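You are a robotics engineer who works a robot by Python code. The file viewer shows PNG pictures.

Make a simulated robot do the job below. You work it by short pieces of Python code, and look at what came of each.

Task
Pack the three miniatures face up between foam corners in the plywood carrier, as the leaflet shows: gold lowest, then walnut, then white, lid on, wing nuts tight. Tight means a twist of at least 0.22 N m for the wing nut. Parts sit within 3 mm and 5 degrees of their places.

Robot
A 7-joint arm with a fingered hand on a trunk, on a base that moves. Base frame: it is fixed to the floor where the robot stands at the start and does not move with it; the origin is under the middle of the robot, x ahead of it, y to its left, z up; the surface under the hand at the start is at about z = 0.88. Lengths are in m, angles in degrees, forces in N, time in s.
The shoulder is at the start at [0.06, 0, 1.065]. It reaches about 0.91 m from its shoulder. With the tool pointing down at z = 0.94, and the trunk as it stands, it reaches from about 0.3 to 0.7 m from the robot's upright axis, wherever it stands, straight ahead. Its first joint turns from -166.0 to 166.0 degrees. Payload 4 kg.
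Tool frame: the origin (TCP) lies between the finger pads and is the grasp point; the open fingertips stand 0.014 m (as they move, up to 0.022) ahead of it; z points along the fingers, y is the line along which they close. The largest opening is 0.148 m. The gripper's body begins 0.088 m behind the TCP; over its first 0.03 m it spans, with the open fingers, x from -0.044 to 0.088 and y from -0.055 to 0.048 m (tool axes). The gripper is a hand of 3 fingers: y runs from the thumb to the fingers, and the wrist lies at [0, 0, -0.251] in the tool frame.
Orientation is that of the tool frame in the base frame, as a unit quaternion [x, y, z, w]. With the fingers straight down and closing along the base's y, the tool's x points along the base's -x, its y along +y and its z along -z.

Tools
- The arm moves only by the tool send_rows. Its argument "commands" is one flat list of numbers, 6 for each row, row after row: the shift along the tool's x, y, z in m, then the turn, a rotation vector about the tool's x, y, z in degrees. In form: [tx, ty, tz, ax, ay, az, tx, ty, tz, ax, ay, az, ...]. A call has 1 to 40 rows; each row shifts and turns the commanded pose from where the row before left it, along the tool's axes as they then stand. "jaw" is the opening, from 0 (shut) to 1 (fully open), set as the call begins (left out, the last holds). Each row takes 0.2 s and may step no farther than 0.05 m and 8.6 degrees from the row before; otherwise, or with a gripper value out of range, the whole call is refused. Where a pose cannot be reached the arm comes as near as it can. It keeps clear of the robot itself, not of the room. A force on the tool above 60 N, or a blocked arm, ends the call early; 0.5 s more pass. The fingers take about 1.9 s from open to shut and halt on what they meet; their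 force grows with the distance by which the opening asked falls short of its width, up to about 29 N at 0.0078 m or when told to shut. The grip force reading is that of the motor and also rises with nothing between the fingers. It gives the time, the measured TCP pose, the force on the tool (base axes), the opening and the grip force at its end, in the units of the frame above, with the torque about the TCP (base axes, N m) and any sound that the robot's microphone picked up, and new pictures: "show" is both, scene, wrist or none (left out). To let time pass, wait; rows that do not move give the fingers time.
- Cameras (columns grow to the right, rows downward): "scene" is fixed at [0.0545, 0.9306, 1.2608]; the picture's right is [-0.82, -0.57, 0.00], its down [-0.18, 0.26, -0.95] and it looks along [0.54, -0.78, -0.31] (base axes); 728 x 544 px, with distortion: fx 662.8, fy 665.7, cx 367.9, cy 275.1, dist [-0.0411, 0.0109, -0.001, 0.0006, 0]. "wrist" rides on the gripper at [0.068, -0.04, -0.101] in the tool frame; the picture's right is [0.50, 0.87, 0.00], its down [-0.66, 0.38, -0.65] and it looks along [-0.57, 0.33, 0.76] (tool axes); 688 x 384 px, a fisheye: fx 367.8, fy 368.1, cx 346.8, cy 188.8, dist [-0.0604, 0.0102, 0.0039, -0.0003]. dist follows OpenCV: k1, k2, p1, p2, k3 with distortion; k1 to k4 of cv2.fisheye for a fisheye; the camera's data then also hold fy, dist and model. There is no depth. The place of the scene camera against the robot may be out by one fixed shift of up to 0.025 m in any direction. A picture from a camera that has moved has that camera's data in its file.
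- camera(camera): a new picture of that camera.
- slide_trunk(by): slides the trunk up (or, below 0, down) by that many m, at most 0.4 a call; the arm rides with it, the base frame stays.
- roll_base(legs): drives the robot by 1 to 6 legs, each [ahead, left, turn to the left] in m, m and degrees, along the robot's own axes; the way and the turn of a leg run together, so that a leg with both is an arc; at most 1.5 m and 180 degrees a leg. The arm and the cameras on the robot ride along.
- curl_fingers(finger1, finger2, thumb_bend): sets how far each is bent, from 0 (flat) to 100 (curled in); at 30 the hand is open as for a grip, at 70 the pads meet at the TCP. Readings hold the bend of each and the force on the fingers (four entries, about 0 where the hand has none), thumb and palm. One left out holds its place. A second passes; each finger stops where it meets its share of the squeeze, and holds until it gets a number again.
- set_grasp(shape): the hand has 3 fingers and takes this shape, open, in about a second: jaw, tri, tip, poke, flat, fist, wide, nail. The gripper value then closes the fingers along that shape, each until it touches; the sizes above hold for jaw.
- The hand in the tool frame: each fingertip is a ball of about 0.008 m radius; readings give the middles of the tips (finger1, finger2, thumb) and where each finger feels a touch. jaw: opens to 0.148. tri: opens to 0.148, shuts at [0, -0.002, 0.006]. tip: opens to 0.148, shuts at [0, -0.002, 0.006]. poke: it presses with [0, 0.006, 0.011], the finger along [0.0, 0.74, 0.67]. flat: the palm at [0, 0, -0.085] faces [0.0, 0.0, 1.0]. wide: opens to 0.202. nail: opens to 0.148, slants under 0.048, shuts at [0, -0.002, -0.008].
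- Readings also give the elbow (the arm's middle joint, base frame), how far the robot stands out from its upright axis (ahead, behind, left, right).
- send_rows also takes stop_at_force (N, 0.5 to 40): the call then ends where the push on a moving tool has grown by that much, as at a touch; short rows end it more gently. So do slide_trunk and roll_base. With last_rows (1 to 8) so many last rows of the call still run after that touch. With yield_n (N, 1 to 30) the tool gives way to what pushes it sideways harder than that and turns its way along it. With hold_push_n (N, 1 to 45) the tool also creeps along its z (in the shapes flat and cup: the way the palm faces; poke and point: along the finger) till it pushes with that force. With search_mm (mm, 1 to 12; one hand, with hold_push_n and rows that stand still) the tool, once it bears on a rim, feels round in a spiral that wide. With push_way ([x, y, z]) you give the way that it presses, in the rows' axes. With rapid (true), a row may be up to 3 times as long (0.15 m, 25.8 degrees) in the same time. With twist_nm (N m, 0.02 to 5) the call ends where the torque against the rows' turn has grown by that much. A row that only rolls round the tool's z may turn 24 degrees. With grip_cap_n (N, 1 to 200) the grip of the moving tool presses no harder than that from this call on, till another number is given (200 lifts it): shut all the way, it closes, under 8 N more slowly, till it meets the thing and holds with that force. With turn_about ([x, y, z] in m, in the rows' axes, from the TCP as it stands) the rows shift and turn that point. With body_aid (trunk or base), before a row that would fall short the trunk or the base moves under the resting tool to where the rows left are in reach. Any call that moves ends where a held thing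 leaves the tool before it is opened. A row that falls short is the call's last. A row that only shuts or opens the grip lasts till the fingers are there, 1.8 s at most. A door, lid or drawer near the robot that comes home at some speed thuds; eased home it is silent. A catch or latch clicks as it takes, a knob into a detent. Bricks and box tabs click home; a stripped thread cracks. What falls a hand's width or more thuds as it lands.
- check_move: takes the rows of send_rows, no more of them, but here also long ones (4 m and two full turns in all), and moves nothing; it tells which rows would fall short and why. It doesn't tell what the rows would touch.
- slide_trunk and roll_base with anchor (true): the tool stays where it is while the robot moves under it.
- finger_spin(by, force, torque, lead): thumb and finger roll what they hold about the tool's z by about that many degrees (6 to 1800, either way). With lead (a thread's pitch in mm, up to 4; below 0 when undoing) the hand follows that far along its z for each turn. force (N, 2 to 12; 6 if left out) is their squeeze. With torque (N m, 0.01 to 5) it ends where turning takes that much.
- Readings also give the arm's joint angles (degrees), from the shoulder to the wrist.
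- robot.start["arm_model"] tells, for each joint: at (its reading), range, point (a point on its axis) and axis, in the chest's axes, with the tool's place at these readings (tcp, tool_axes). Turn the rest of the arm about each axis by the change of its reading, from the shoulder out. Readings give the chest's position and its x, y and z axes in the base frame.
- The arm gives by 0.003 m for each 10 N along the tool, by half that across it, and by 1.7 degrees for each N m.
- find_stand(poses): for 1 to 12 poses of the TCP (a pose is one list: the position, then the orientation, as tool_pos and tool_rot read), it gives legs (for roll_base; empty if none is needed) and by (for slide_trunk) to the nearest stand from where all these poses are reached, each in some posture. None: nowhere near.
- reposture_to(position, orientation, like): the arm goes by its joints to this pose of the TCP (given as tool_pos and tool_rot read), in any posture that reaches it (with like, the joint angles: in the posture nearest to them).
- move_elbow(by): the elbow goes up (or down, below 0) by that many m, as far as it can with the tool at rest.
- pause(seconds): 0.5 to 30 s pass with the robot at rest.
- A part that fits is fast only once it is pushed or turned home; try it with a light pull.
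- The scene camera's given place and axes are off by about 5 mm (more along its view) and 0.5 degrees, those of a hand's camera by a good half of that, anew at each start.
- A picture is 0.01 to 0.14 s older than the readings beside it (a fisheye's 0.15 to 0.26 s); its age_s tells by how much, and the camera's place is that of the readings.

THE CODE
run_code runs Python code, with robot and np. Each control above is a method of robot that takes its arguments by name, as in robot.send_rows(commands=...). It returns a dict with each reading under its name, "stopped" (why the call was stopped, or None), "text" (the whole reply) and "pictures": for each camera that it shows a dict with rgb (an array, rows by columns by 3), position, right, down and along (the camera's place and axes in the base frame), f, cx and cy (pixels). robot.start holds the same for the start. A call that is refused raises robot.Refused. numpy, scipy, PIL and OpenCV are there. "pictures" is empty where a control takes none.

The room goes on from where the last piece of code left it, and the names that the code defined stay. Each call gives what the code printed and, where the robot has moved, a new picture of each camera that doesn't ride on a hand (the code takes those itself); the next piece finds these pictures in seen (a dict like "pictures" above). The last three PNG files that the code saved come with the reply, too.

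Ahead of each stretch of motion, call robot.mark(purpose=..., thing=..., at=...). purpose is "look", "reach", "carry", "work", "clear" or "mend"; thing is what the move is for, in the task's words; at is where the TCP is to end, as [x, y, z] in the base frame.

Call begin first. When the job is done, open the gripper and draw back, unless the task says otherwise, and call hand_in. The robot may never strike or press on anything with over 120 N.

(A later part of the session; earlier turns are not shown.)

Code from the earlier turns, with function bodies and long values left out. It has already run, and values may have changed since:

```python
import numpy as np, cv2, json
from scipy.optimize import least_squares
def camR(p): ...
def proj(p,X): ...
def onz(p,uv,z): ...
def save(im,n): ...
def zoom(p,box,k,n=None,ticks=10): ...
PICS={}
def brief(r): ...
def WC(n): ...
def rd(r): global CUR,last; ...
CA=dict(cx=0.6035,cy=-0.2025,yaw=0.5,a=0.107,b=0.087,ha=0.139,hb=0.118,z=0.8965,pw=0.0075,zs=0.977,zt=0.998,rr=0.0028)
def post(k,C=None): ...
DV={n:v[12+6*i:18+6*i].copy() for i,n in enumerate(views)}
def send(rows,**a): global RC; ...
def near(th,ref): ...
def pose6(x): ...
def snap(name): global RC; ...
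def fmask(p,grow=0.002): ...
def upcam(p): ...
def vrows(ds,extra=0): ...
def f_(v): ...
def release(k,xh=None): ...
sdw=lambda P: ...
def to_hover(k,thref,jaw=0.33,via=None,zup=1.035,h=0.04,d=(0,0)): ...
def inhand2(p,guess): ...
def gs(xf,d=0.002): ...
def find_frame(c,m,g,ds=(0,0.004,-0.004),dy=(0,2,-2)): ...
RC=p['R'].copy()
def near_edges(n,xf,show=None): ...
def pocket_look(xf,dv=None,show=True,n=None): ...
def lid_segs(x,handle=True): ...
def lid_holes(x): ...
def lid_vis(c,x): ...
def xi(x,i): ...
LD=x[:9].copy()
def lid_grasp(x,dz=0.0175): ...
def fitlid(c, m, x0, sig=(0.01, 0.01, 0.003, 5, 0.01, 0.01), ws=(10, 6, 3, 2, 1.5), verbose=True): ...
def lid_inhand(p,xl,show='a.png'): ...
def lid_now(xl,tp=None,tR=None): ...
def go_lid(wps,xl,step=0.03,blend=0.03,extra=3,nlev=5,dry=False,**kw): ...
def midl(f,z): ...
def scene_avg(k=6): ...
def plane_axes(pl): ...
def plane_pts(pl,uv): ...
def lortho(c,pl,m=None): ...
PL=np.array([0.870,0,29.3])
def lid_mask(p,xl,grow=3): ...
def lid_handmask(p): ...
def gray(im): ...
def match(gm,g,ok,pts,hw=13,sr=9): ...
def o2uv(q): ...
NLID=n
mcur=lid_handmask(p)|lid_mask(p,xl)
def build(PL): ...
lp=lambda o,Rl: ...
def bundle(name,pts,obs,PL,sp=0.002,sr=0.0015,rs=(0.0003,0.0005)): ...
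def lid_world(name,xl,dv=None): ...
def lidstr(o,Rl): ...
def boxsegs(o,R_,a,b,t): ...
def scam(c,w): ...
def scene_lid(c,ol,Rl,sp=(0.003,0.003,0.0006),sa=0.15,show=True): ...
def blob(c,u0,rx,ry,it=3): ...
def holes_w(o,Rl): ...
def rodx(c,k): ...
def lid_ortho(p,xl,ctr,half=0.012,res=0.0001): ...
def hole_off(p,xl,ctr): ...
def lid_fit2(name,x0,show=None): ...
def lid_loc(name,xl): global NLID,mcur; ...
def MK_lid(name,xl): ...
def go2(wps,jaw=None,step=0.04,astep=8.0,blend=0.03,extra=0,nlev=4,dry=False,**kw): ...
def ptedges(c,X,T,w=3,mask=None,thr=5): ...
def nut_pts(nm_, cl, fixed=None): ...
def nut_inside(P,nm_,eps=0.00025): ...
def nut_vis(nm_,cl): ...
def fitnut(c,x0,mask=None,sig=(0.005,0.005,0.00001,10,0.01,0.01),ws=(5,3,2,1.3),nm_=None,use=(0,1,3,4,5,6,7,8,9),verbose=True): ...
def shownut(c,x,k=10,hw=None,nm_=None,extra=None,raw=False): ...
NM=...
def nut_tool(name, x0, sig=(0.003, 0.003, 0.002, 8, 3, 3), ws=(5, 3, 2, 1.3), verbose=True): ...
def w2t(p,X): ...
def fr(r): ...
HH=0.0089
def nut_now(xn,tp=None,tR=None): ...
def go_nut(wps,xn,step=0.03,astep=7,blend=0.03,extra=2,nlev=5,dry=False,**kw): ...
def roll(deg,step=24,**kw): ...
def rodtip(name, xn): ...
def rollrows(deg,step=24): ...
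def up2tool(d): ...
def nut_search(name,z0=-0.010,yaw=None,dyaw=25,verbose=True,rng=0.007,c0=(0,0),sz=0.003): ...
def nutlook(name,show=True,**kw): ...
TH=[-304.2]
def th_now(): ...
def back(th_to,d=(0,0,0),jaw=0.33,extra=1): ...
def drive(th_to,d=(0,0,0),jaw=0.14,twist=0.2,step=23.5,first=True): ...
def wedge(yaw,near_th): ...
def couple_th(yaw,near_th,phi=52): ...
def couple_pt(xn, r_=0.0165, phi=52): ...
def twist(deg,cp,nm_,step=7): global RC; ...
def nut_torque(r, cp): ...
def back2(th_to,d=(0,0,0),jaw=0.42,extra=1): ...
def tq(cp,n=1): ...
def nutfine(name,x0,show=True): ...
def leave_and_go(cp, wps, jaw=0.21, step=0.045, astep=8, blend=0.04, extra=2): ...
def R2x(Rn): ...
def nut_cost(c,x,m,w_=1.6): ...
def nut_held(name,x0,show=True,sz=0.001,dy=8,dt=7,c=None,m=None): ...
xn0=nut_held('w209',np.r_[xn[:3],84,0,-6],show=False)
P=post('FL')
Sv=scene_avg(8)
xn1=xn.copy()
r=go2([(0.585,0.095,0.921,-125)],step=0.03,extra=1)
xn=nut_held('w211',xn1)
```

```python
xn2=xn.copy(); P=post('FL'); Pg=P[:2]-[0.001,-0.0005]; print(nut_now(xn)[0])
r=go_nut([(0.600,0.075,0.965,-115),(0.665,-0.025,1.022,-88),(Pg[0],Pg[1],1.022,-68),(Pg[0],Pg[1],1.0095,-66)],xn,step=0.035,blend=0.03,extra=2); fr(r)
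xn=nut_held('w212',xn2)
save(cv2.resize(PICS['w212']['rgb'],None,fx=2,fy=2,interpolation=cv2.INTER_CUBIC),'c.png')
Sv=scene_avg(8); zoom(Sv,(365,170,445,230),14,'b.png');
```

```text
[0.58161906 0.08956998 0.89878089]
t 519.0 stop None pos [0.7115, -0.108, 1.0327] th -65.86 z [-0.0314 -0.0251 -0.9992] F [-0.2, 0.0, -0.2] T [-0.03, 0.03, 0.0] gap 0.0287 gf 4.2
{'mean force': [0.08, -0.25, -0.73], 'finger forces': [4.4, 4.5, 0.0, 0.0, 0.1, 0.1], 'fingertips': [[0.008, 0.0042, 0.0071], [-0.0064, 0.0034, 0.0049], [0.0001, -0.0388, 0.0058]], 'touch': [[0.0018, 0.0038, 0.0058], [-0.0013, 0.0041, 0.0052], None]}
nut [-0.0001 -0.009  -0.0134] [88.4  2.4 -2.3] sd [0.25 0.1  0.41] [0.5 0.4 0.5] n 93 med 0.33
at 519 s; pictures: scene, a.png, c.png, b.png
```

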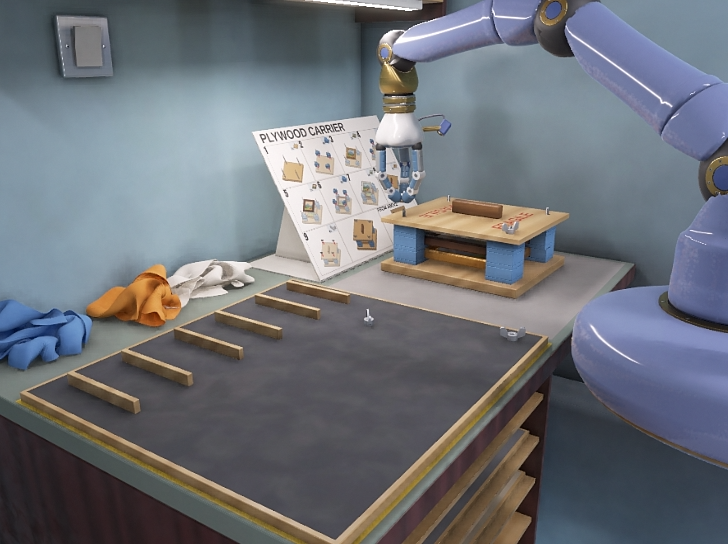

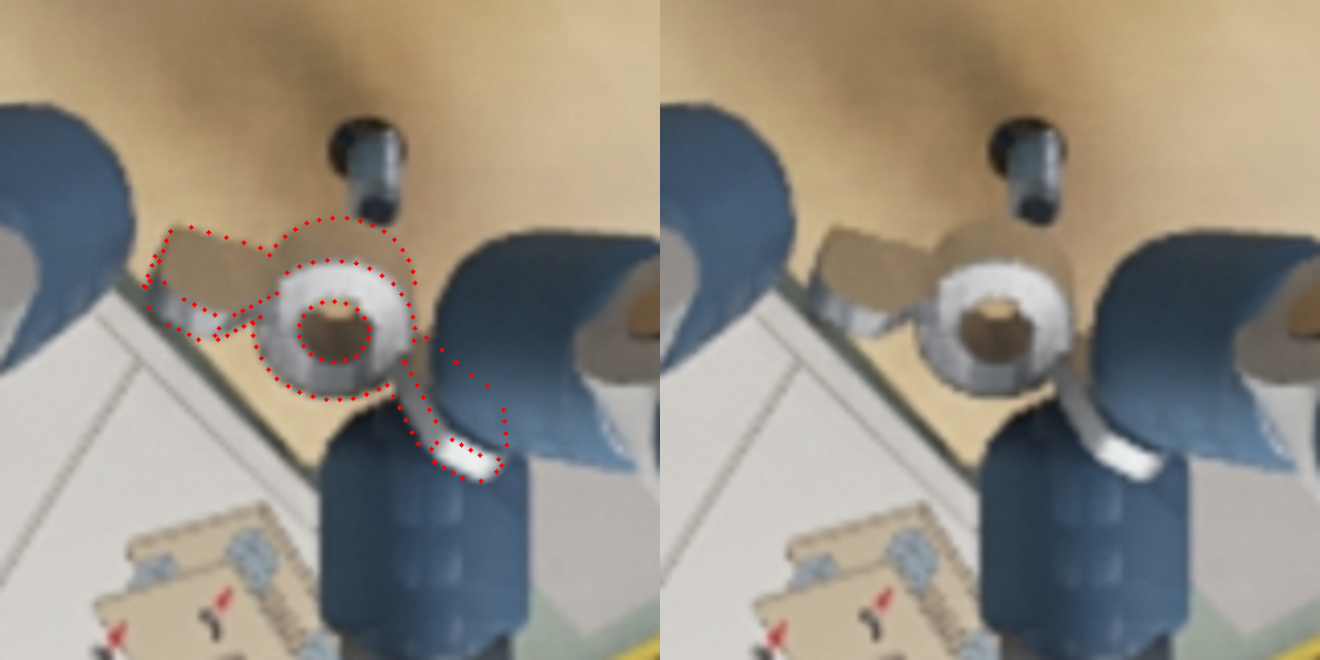

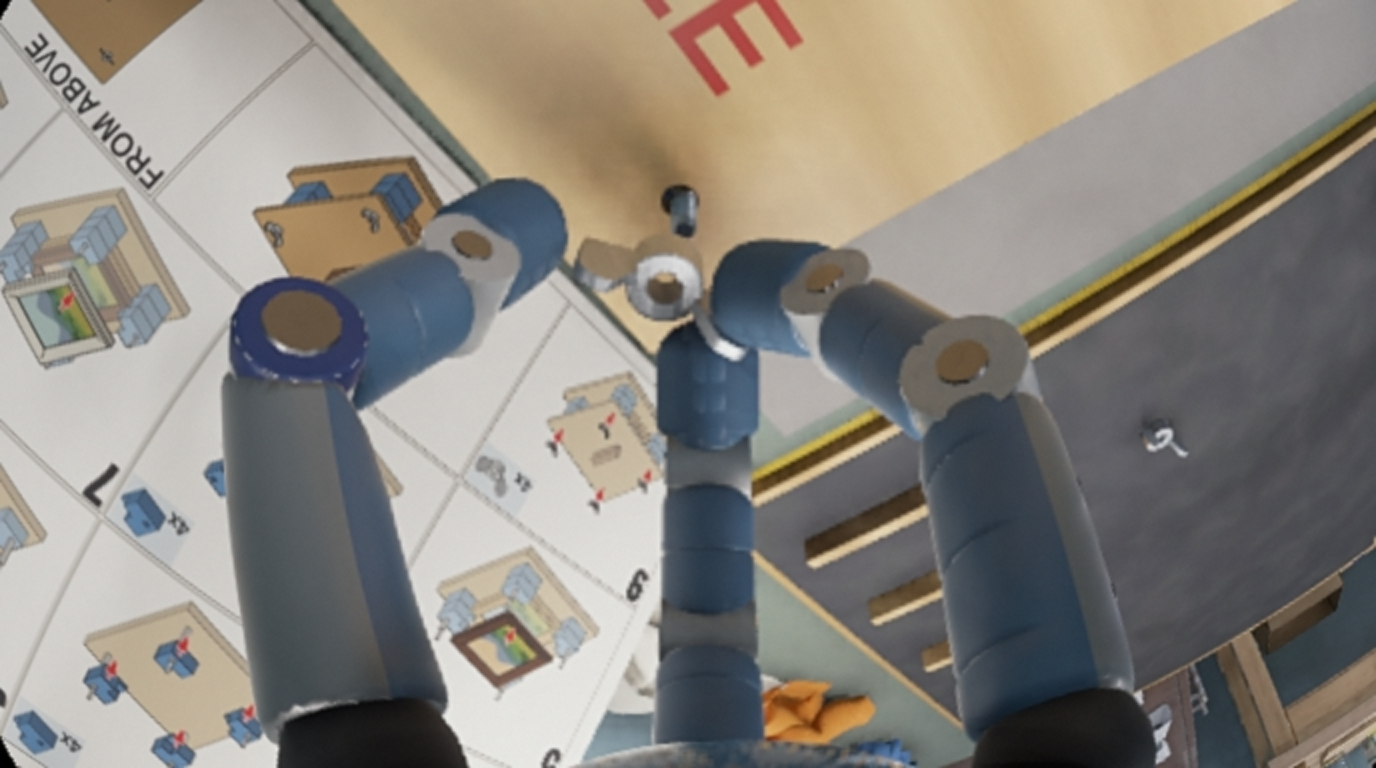

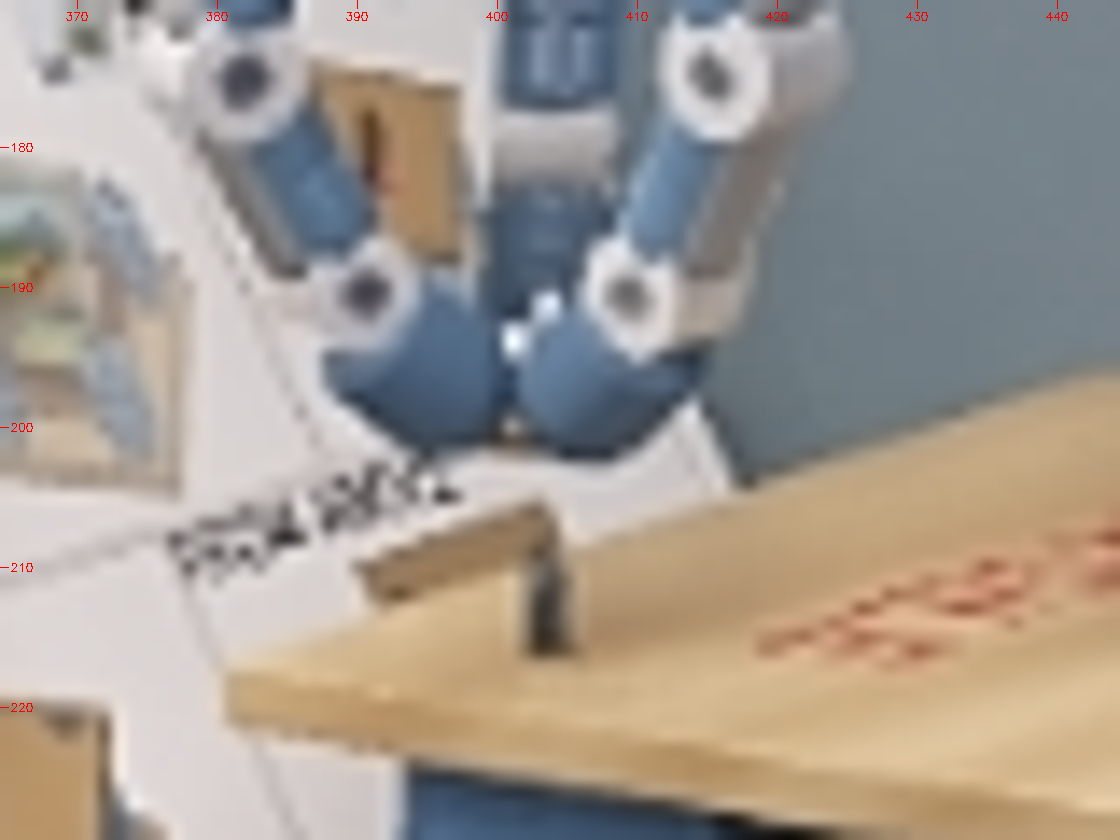

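```python
def rod_model(c,P,hole):
    a=np.radians(np.arange(0,360,20)); E=np.c_[np.cos(a),np.sin(a),0*a]; Tn=np.c_[-np.sin(a),np.cos(a),0*a]; d=P-c['position']; d[2]=0; d/=np.linalg.norm(d); l=np.cross([0,0,1.],d)
    X=[P+0.0020*E]; T=[Tn]; L=[0]*len(a)
    for s in(1,-1):
        zs=np.arange(0.002,0.0095,0.001); X.append(P+s*0.003*l-zs[:,None]*np.array([0,0,1.])); T.append(np.tile([0,0,1.],(len(zs),1))); L+=[1]*len(zs)
    X.append(P+[hole[0],hole[1],-0.0131]+0.004*E); T.append(Tn); L+=list(np.where(E@d<0.45,2,-1))
    return np.concatenate(X),np.concatenate(T),np.array(L)
def fitrod(c,P0,mask=None,sz=0.0005,hole=(0,0),sh=0.001,ws=(6,3,2,1.3),tip=True):
    x0=np.r_[P0,hole]; x=x0.copy()
    for w_ in ws:
        X,T,L=rod_model(c,x[:3],x[3:]); ok=np.where((L>=(0 if tip and w_<2.5 else 1)))[0]; J,U,N=ptedges(c,X[ok],T[ok],w_,mask,thr=6); J=ok[J]
        def f(x):
            e=((proj(c,rod_model(c,x[:3],x[3:])[0][J])-U)*N).sum(1)/(0.2*w_); return np.r_[0.7*np.sign(e)*np.sqrt(2*np.log1p(e*e/2)),(x-x0)/[0.005,0.005,sz,sh,sh]]
        o=least_squares(f,x,x_scale=0.001); x=o.x
    print('rod',x[:3].round(4),'hole',(x[3:]*1e3).round(2),'n',np.bincount(L[J],minlength=3),'sd',(np.sqrt(np.diag(np.linalg.inv(o.jac.T@o.jac)))*1e3).round(2)); return x
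def nutmask(p,xn):
    cu=upcam(p); X,T,L=nut_pts(NM,None); m=np.zeros((384,688),np.uint8); W=X@pose6(xn).T+xn[:3]
    for sel in(L<=2,(L>2)&(X[:,0]>0),(L>2)&(X[:,0]<0)): cv2.fillConvexPoly(m,cv2.convexHull(proj(cu,W[sel]).round().astype(np.int32)),1)
    return cv2.dilate(m,np.ones((3,3),np.uint8))
def lidtop_segs(c):
    L0=lid_segs(np.r_[CA['cx'],CA['cy'],0.9824,CA['yaw'],LD[4:9]]); return L0
def world_loc(name,xn=None):
    global NLID,mcur
    p=PICS[name]; c=WC(name); m=fmask(p,grow=0.003); X=np.concatenate([np.linspace(a,b,60) for a,b in lidtop_segs(c)[:4]]); X=X[(X-c['position'])@camR(c)[2]>0.005]
    cv2.fillPoly(m,[cv2.convexHull(proj(c,X).round().astype(np.int32))],1); m=cv2.dilate(m,np.ones((7,7),np.uint8)); m[362:]=1
    if xn is not None: m|=nutmask(p,xn)
    NLID=name; mcur=m; im,pts,obs=build(PL); x,C,js,uv0,oo=bundle(name,pts,obs,PL); DV[name]=x[:6].copy()
    print('dv',(x[:3]*1e3).round(2),np.degrees(x[3:6]).round(3),'sd',(np.sqrt(np.diag(C))[:3]*1e3).round(2),'n',len(js),len(obs))
def rod_vs_nut(name,k,xn,u0=None,sz=0.0005,tip=True,hole=(0,0),sh=0.001,P0=None,ws=(6,3,2,1.3)):
    p=PICS[name]; c=WC(name); o,Rn=lid_world(name,xn,DV.get(name)); nb=o-Rn[:,2]*HH
    P0=(post(k)+[0,0,0.9955] if u0 is None else np.ravel(onz(c,np.array(u0),0.9955))) if P0 is None else P0
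    x=fitrod(c,P0,fmask(p,grow=0)|nutmask(p,xn),sz=sz,tip=tip,hole=hole,sh=sh,ws=ws); d=x[:3]-nb
    print('nut bottom',nb.round(4),'axis',Rn[:,2].round(3),'rod - nut (mm)',(d*1e3).round(2))
    X,T,L=rod_model(c,x[:3],x[3:]); save(np.hstack([shownut(c,np.r_[o,R2x(Rn)],hw=60,extra=X[L>=0]),shownut(c,np.r_[o,R2x(Rn)],hw=60,raw=True)]),'a.png')
    return x,d,Rn
world_loc('w212',xn)
xr,d,Rn=rod_vs_nut('w212','FL',xn,u0=(342.3,114))
xr2,d2,_=rod_vs_nut('w212','FL',xn,u0=(342.3,114),sz=0.005)
```

```text
dv [ 0.27 -2.69  2.24] [ 0.167 -0.036  0.037] sd [0.24 0.25 0.22] n 47 423
rod [ 0.7137 -0.1171  0.9954] hole [ 0.1  -1.95] n [ 9 15 12] sd [0.16 0.21 0.49 0.12 0.12]
nut bottom [ 0.7165 -0.1189  1.0108] axis [ 0.013 -0.031  0.999] rod - nut (mm) [ -2.8    1.84 -15.46]
rod [ 0.7148 -0.1183  0.9922] hole [-0.18  0.31] n [ 6 13 12] sd [0.62 0.83 2.14 0.16 0.19]
nut bottom [ 0.7165 -0.1189  1.0108] axis [ 0.013 -0.031  0.999] rod - nut (mm) [ -1.72   0.64 -18.6 ]
at 519 s; pictures: a.png
```

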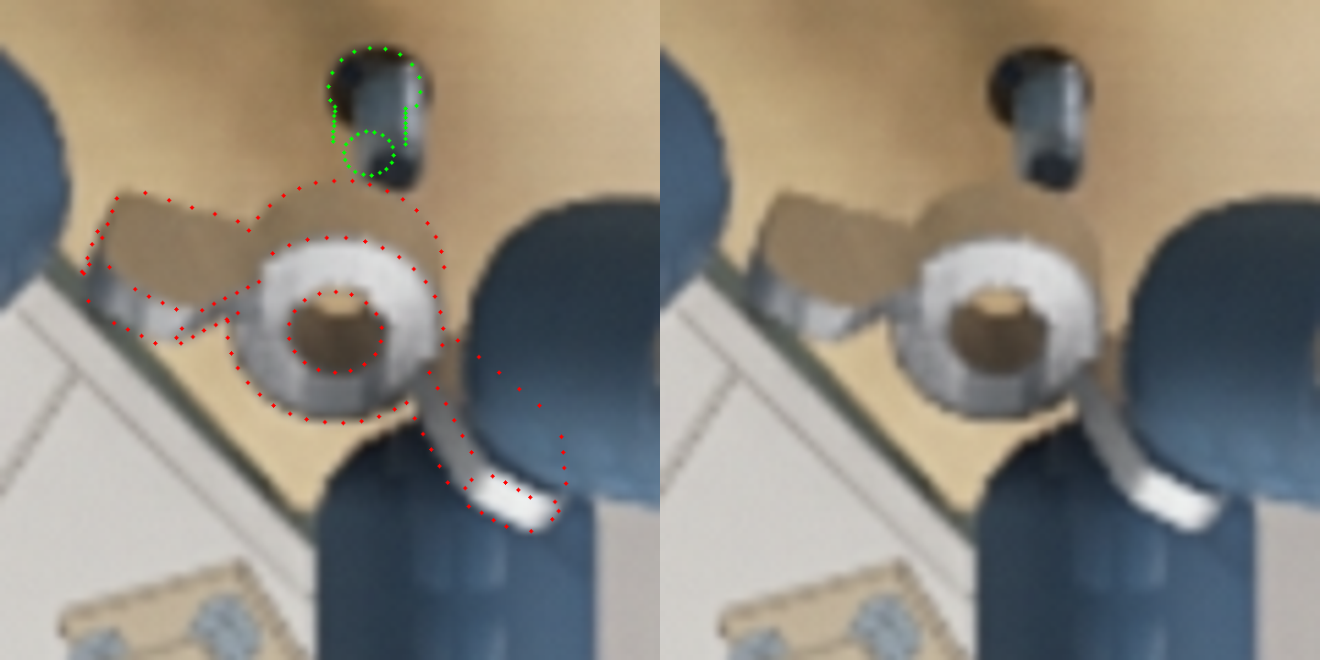

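```python
xr,d,Rn=rod_vs_nut('w212','FL',xn,u0=(342.3,114),hole=(0.0003,-0.001),ws=(2.4,2,1.3))
o,Rn=lid_world('w212',xn,DV['w212'])
print(proj(Sv,np.array([xr[:3],o-Rn[:,2]*HH,o+Rn@[0.0135,0,0.010],o+Rn@[-0.0135,0,0.010]])))
xq=np.r_[xn2[:4]*0.5+xn[:4]*0.5,xn[4:]*0.5+xn2[4:]*0.5]; o,Rn=lid_world('w212',xq,DV['w212']); print(((xr[:3]-(o-Rn[:,2]*HH))*1e3).round(2),Rn[:,2].round(3))
```

```text
rod [ 0.7137 -0.1171  0.9954] hole [ 0.1  -1.98] n [ 9 15 12] sd [0.16 0.21 0.49 0.12 0.12]
nut bottom [ 0.7165 -0.1189  1.0108] axis [ 0.013 -0.031  0.999] rod - nut (mm) [ -2.8    1.87 -15.48]
[[402.95510715 209.58224701]
 [402.33024364 201.1971393 ]
 [401.32657874 192.40261632]
 [403.6692111  190.14068458]]
[ -2.57   2.29 -15.83] [ 0.005 -0.016  1.   ]
at 519 s; pictures: a.png
```

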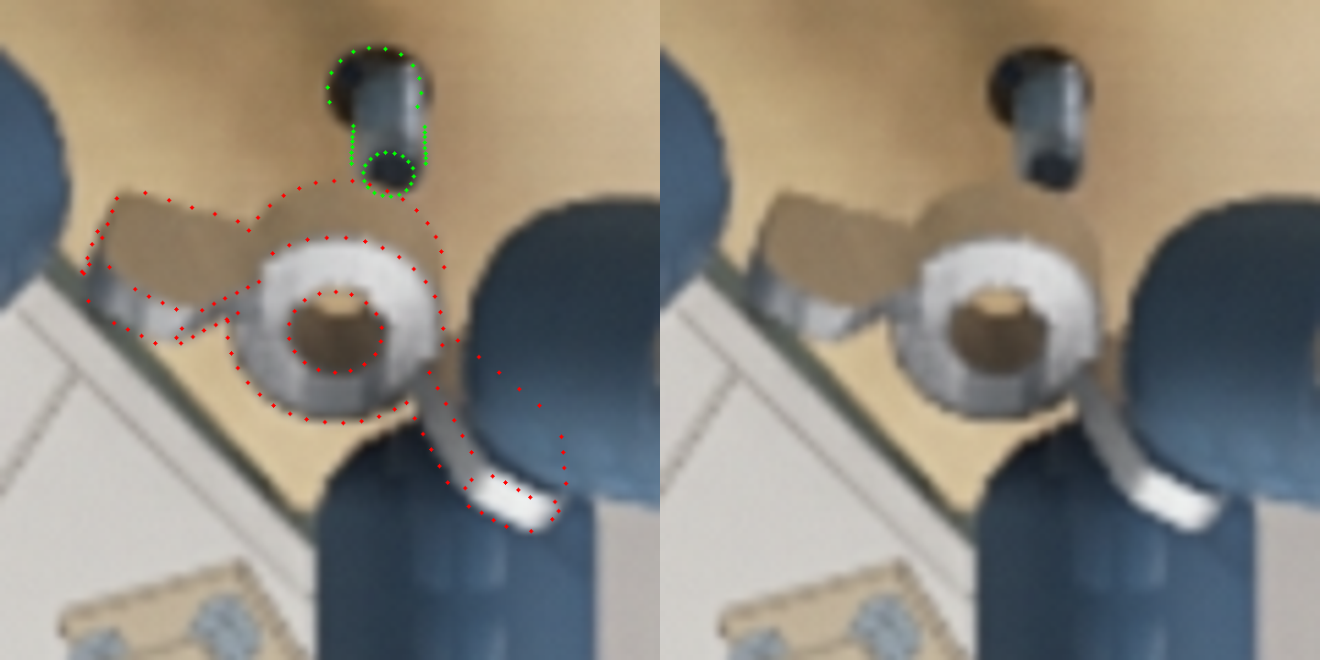

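```python
ROD={'FL':np.array([0.7135,-0.1174,0.996])}
xn=xq.copy()
r=send(vrows([(-0.0014,0.0008,-0.004),(-0.0008,0.0005,-0.005),(0,0,-0.0028)],extra=2)); brief(r)
def nut_err(name,k,xn,loc=True):
    x_=nut_held(name,xn,show=False,dy=3,dt=3,sz=0.0005); x_=0.6*x_+0.4*xn
    if loc: world_loc(name,x_)
    c=WC(name); o,Rn=lid_world(name,x_,DV.get(name)); nb=o-Rn[:,2]*HH; d=ROD[k]-nb; print('nut bottom',nb.round(4),'axis',Rn[:,2].round(3),'rod - nut (mm)',(d*1e3).round(2))
    X,T,L=rod_model(c,ROD[k],HOLE[k]); save(np.hstack([shownut(c,np.r_[o,R2x(Rn)],hw=50,extra=X[L>=1]),shownut(c,np.r_[o,R2x(Rn)],hw=50,raw=True)]),'a.png'); return x_,d
HOLE={'FL':(0.0003,-0.0017)}
xn,d=nut_err('w213','FL',xn)
```

```text
t 520.0 stop None pos [0.7098, -0.109, 1.0216] th -65.98 z [-0.0315 -0.0251 -0.9992] F [-0.4, 0.7, -0.2] T [0.01, 0.0, -0.02] gap 0.0287 gf 4.3
nut [-0.0003 -0.0091 -0.0131] [87.9  2.3 -1.9] sd [0.18 0.08 0.3 ] [0.5 0.4 0.5] n 93 med 0.27
dv [ 0.54 -1.13  0.03] [0.033 0.024 0.036] sd [0.24 0.27 0.24] n 37 335
nut bottom [ 0.7132 -0.1186  0.9982] axis [ 0.012 -0.021  1.   ] rod - nut (mm) [ 0.27  1.16 -2.18]
at 520 s; pictures: scene, a.png
```

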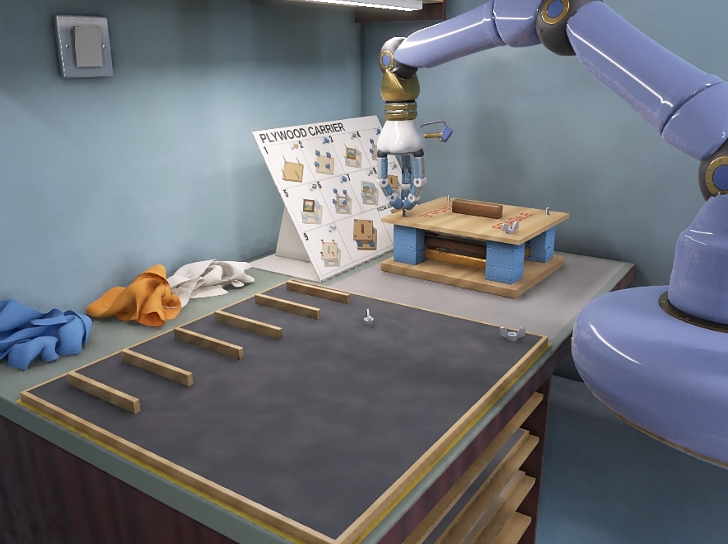

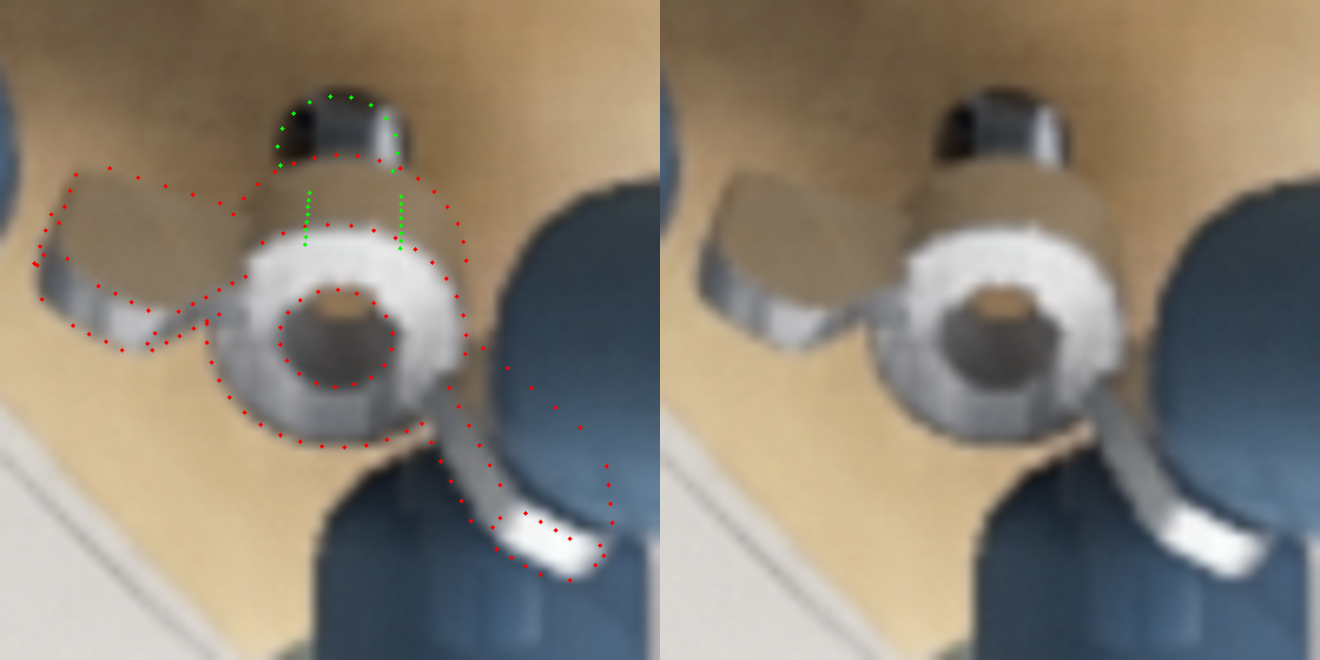

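```python
r=send(vrows([(-0.0001,0.0007,-0.0012),(0,0,-0.002),(0,0,-0.002),(0,0,-0.002)],extra=2),stop_at_force=3); brief(r); fr(r)
xn=nut_held('w214',xn,dy=4,dt=6)
Sv=scene_avg(8); zoom(Sv,(365,170,445,230),14,'b.png');
```

```text
t 521.4 stop None pos [0.7059, -0.1069, 1.0134] th -65.98 z [-0.0315 -0.0251 -0.9992] F [0.4, 1.5, -0.7] T [-0.01, 0.0, 0.0] gap 0.0277 gf 2.1
{'mean force': [0.37, -0.4, -0.2], 'finger forces': [1.6, 1.7, 0.0, 0.0, 0.0, 0.0], 'fingertips': [[0.0052, 0.0036, 0.0048], [-0.0057, 0.0018, 0.0038], [0.0001, -0.0388, 0.0058]], 'touch': [[0.0009, 0.0032, 0.0043], [-0.0019, 0.0018, 0.0052], None]}
nut [ 0.0005 -0.0106 -0.0141] [81.6  8.8 -9. ] sd [0.23 0.1  0.39] [0.4 0.4 0.4] n 96 med 0.33
at 523 s; pictures: scene, a.png, b.png
```

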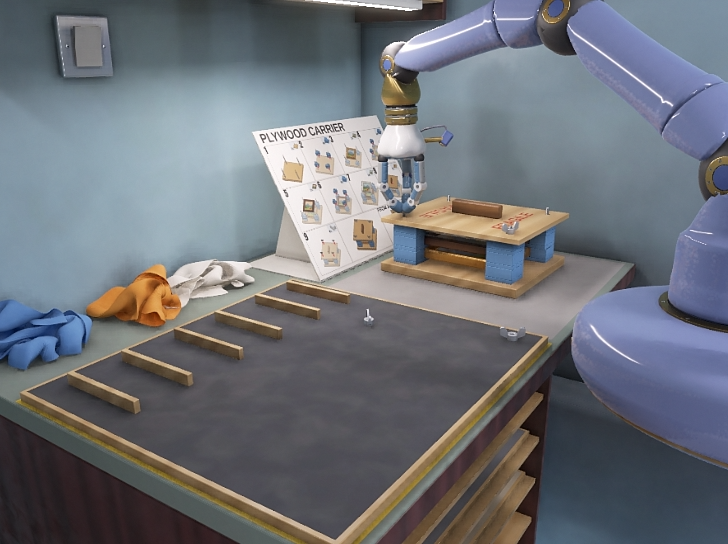

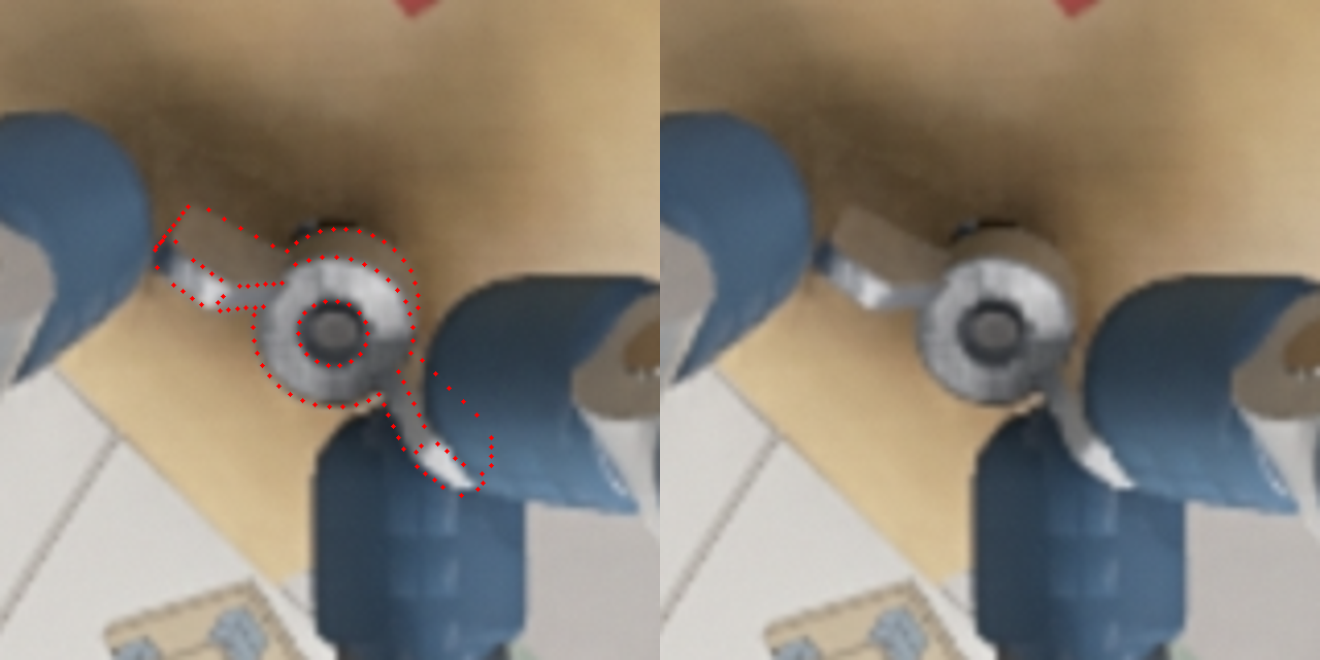

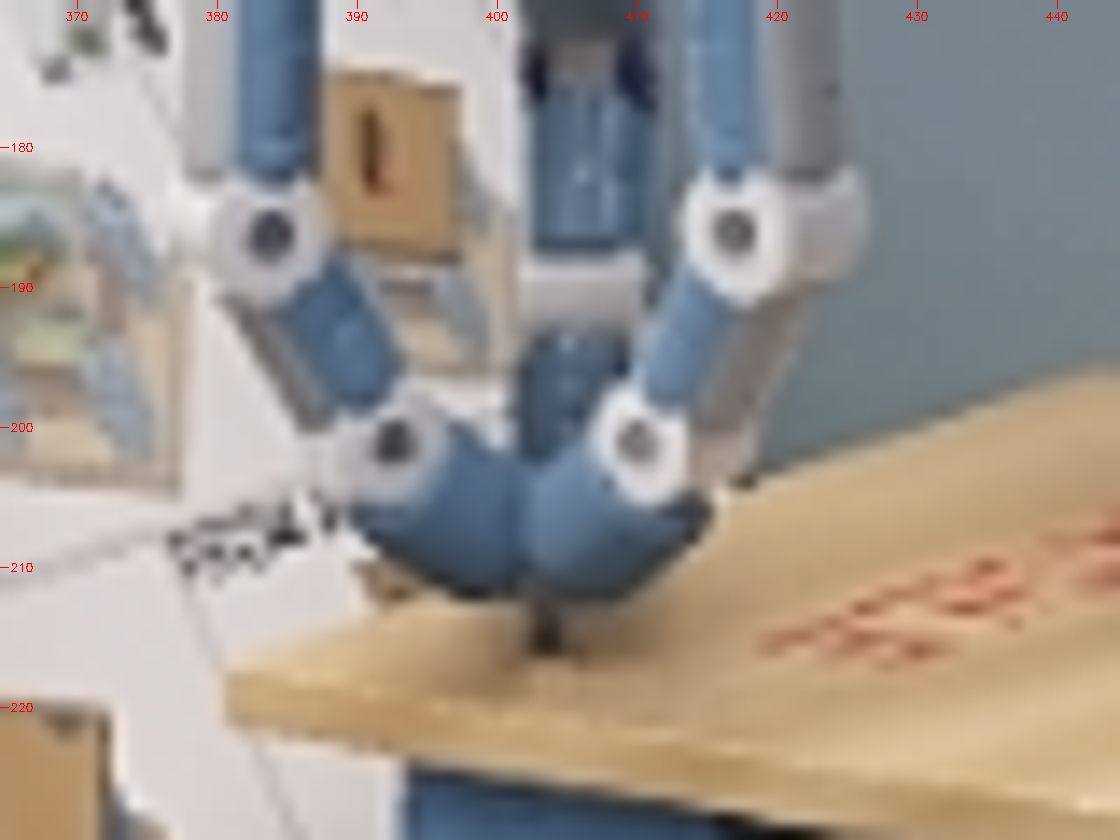

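```python
robot.mark(purpose='reach',thing='wing nut',at=[0.712,-0.117,1.004])
r=send([0.0]*6,jaw=0.42); 
g=np.array([0.7125,-0.1165])
r=go2([(g[0],g[1],1.008,-45)],step=0.005,astep=7,extra=2,nlev=3); TH[0]=-45; fr(r)
xn,w,yw=nutlook('w215',z0=-0.012,rng=0.007); print(last['joint angles'])
Sv=scene_avg(8); zoom(Sv,(365,170,445,230),14,'b.png');
```

```text
t 524.9 stop None pos [0.7135, -0.1167, 1.0071] th -44.82 z [-8.9e-03  6.0e-04 -1.0e+00] F [-0.4, 0.2, 0.2] T [-0.01, 0.07, 0.02] gap 0.0626 gf 0.0
{'mean force': [-0.15, 0.27, 0.22], 'finger forces': [0.1, 0.1, 0.0, 0.0, 0.0, 0.0], 'fingertips': [[0.0339, 0.0193, 0.0061], [-0.0338, 0.0189, 0.0057], [-0.0002, -0.0402, 0.0058]], 'touch': None}
nut [ 0.      0.0038 -0.0132] [68.7  0.4  0.3] sd [0.29 0.21 0.48] [0.2 0.4 0.3] n 106 med 0.30
w215 world [ 0.7112 -0.1126  0.9942] yaw 114.0 off [-2.8  2.7] tip 0.6
[28.3, 55.0, 26.2, 55.2, -22.1, 74.4, -141.4]
at 525 s; pictures: scene, a.png, b.png
```

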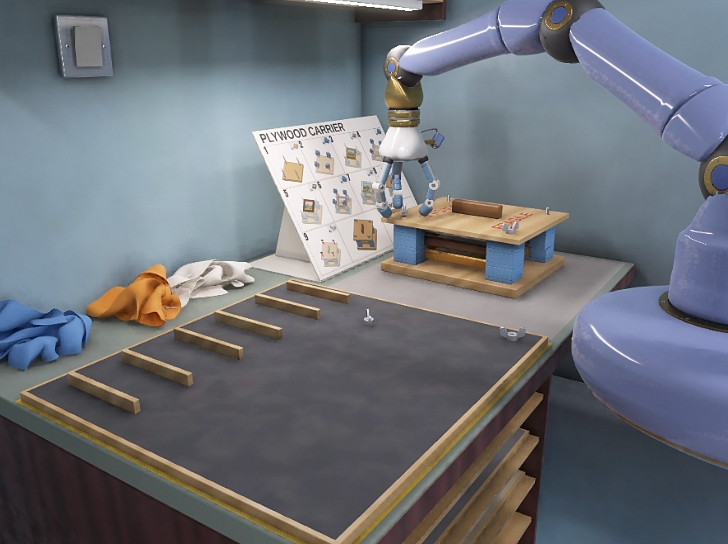

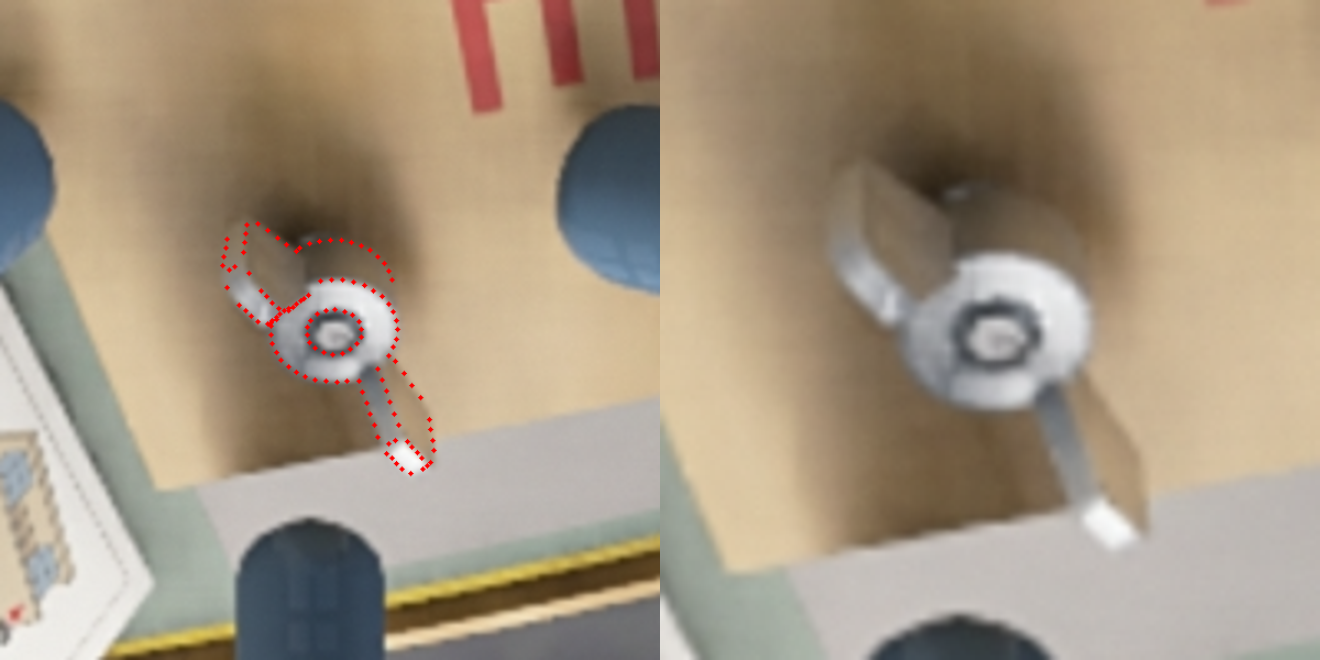

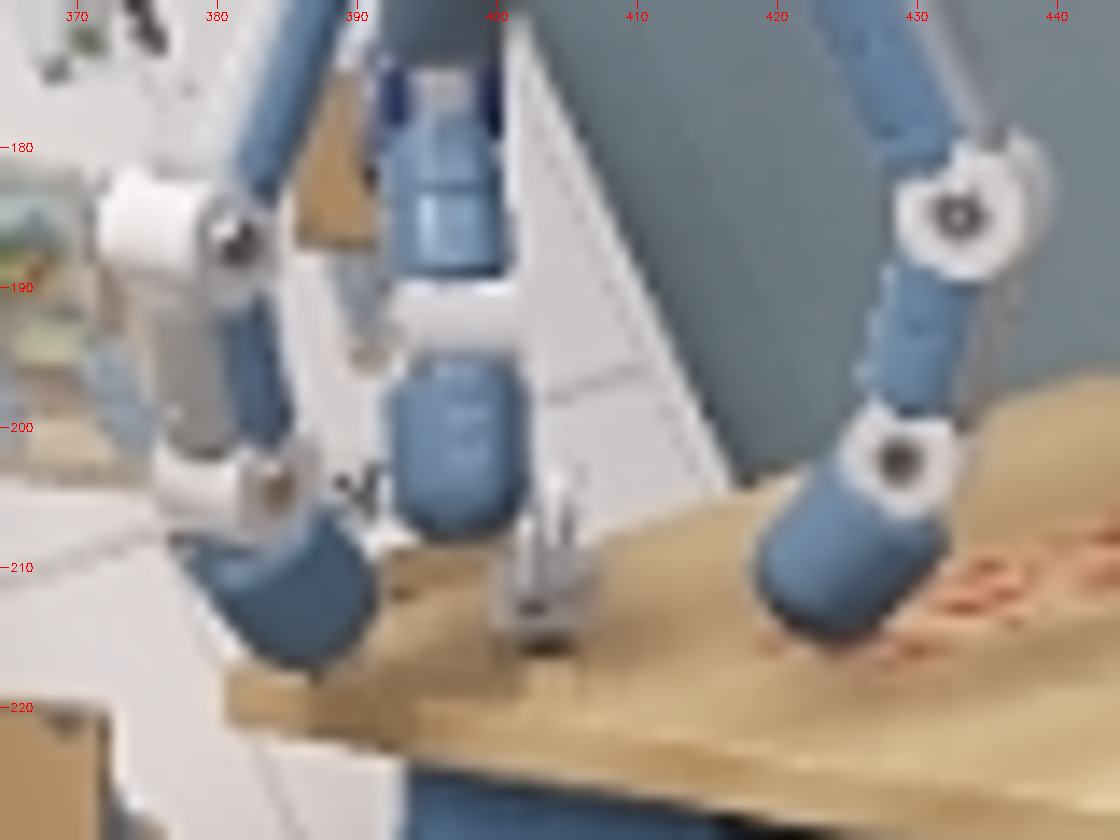

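```python
robot.mark(purpose='work',thing='wing nut',at=[0.7115,-0.114,1.003])
print(robot.check_move(commands=rollrows(340,23.5))['text'].split('\n')[0])
CUM={'FL':0.0}; LASTYAW={'FL':yw}
def count(k,yw,expect):
    d=near(LASTYAW[k]-yw,expect) if False else expect+((LASTYAW[k]-yw-expect+90)%180-90); CUM[k]+=d; LASTYAW[k]=yw; print('turned %.0f, in all %.0f'%(d,CUM[k]))
r=send(list(RC.T@np.array([-0.0016,0.0016,-0.0025]))+[0,0,0],jaw=0.33)
r=drive(-385,d=(-0.0008,0.0008,-0.0015)); fr(r); print(TH,r['joint angles'])
xn,w,yw=nutlook('w216',yaw=62,dyaw=21); count('FL',yw,349)
Sv=scene_avg(8); zoom(Sv,(365,170,445,230),14,'b.png');
```

```text
every row is in reach
t 529.5 stop None pos [0.71, -0.1138, 1.0022] th -25.07 z [ 0.0023  0.0038 -1.    ] F [1.8, 1.1, 0.1] T [0.05, -0.01, 0.06] gap 0.02 gf 0.1
{'mean force': None, 'finger forces': [0.0, 0.1, 0.0, 0.0, 2.5, 0.0], 'fingertips': [[0.0142, 0.0078, 0.0064], [-0.0151, 0.0081, 0.0057], [0.0001, -0.018, 0.0051]], 'touch': [None, None, [0.0048, -0.0165, 0.0058]]}
[np.float64(-384.99997936720786)] [-1.0, 56.8, -38.7, 58.0, 33.1, 74.8, 172.6]
nut [-0.0019  0.0007 -0.009 ] [76.3  0.3 -0.1] sd [0.36 0.23 0.57] [0.4 0.4 0.3] n 82 med 0.24
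w216 world [ 0.7105 -0.1153  0.9928] yaw 141.3 off [-1.4 -1.4] tip 1.3
turned 333, in all 333
at 530 s; pictures: scene, a.png, b.png
```

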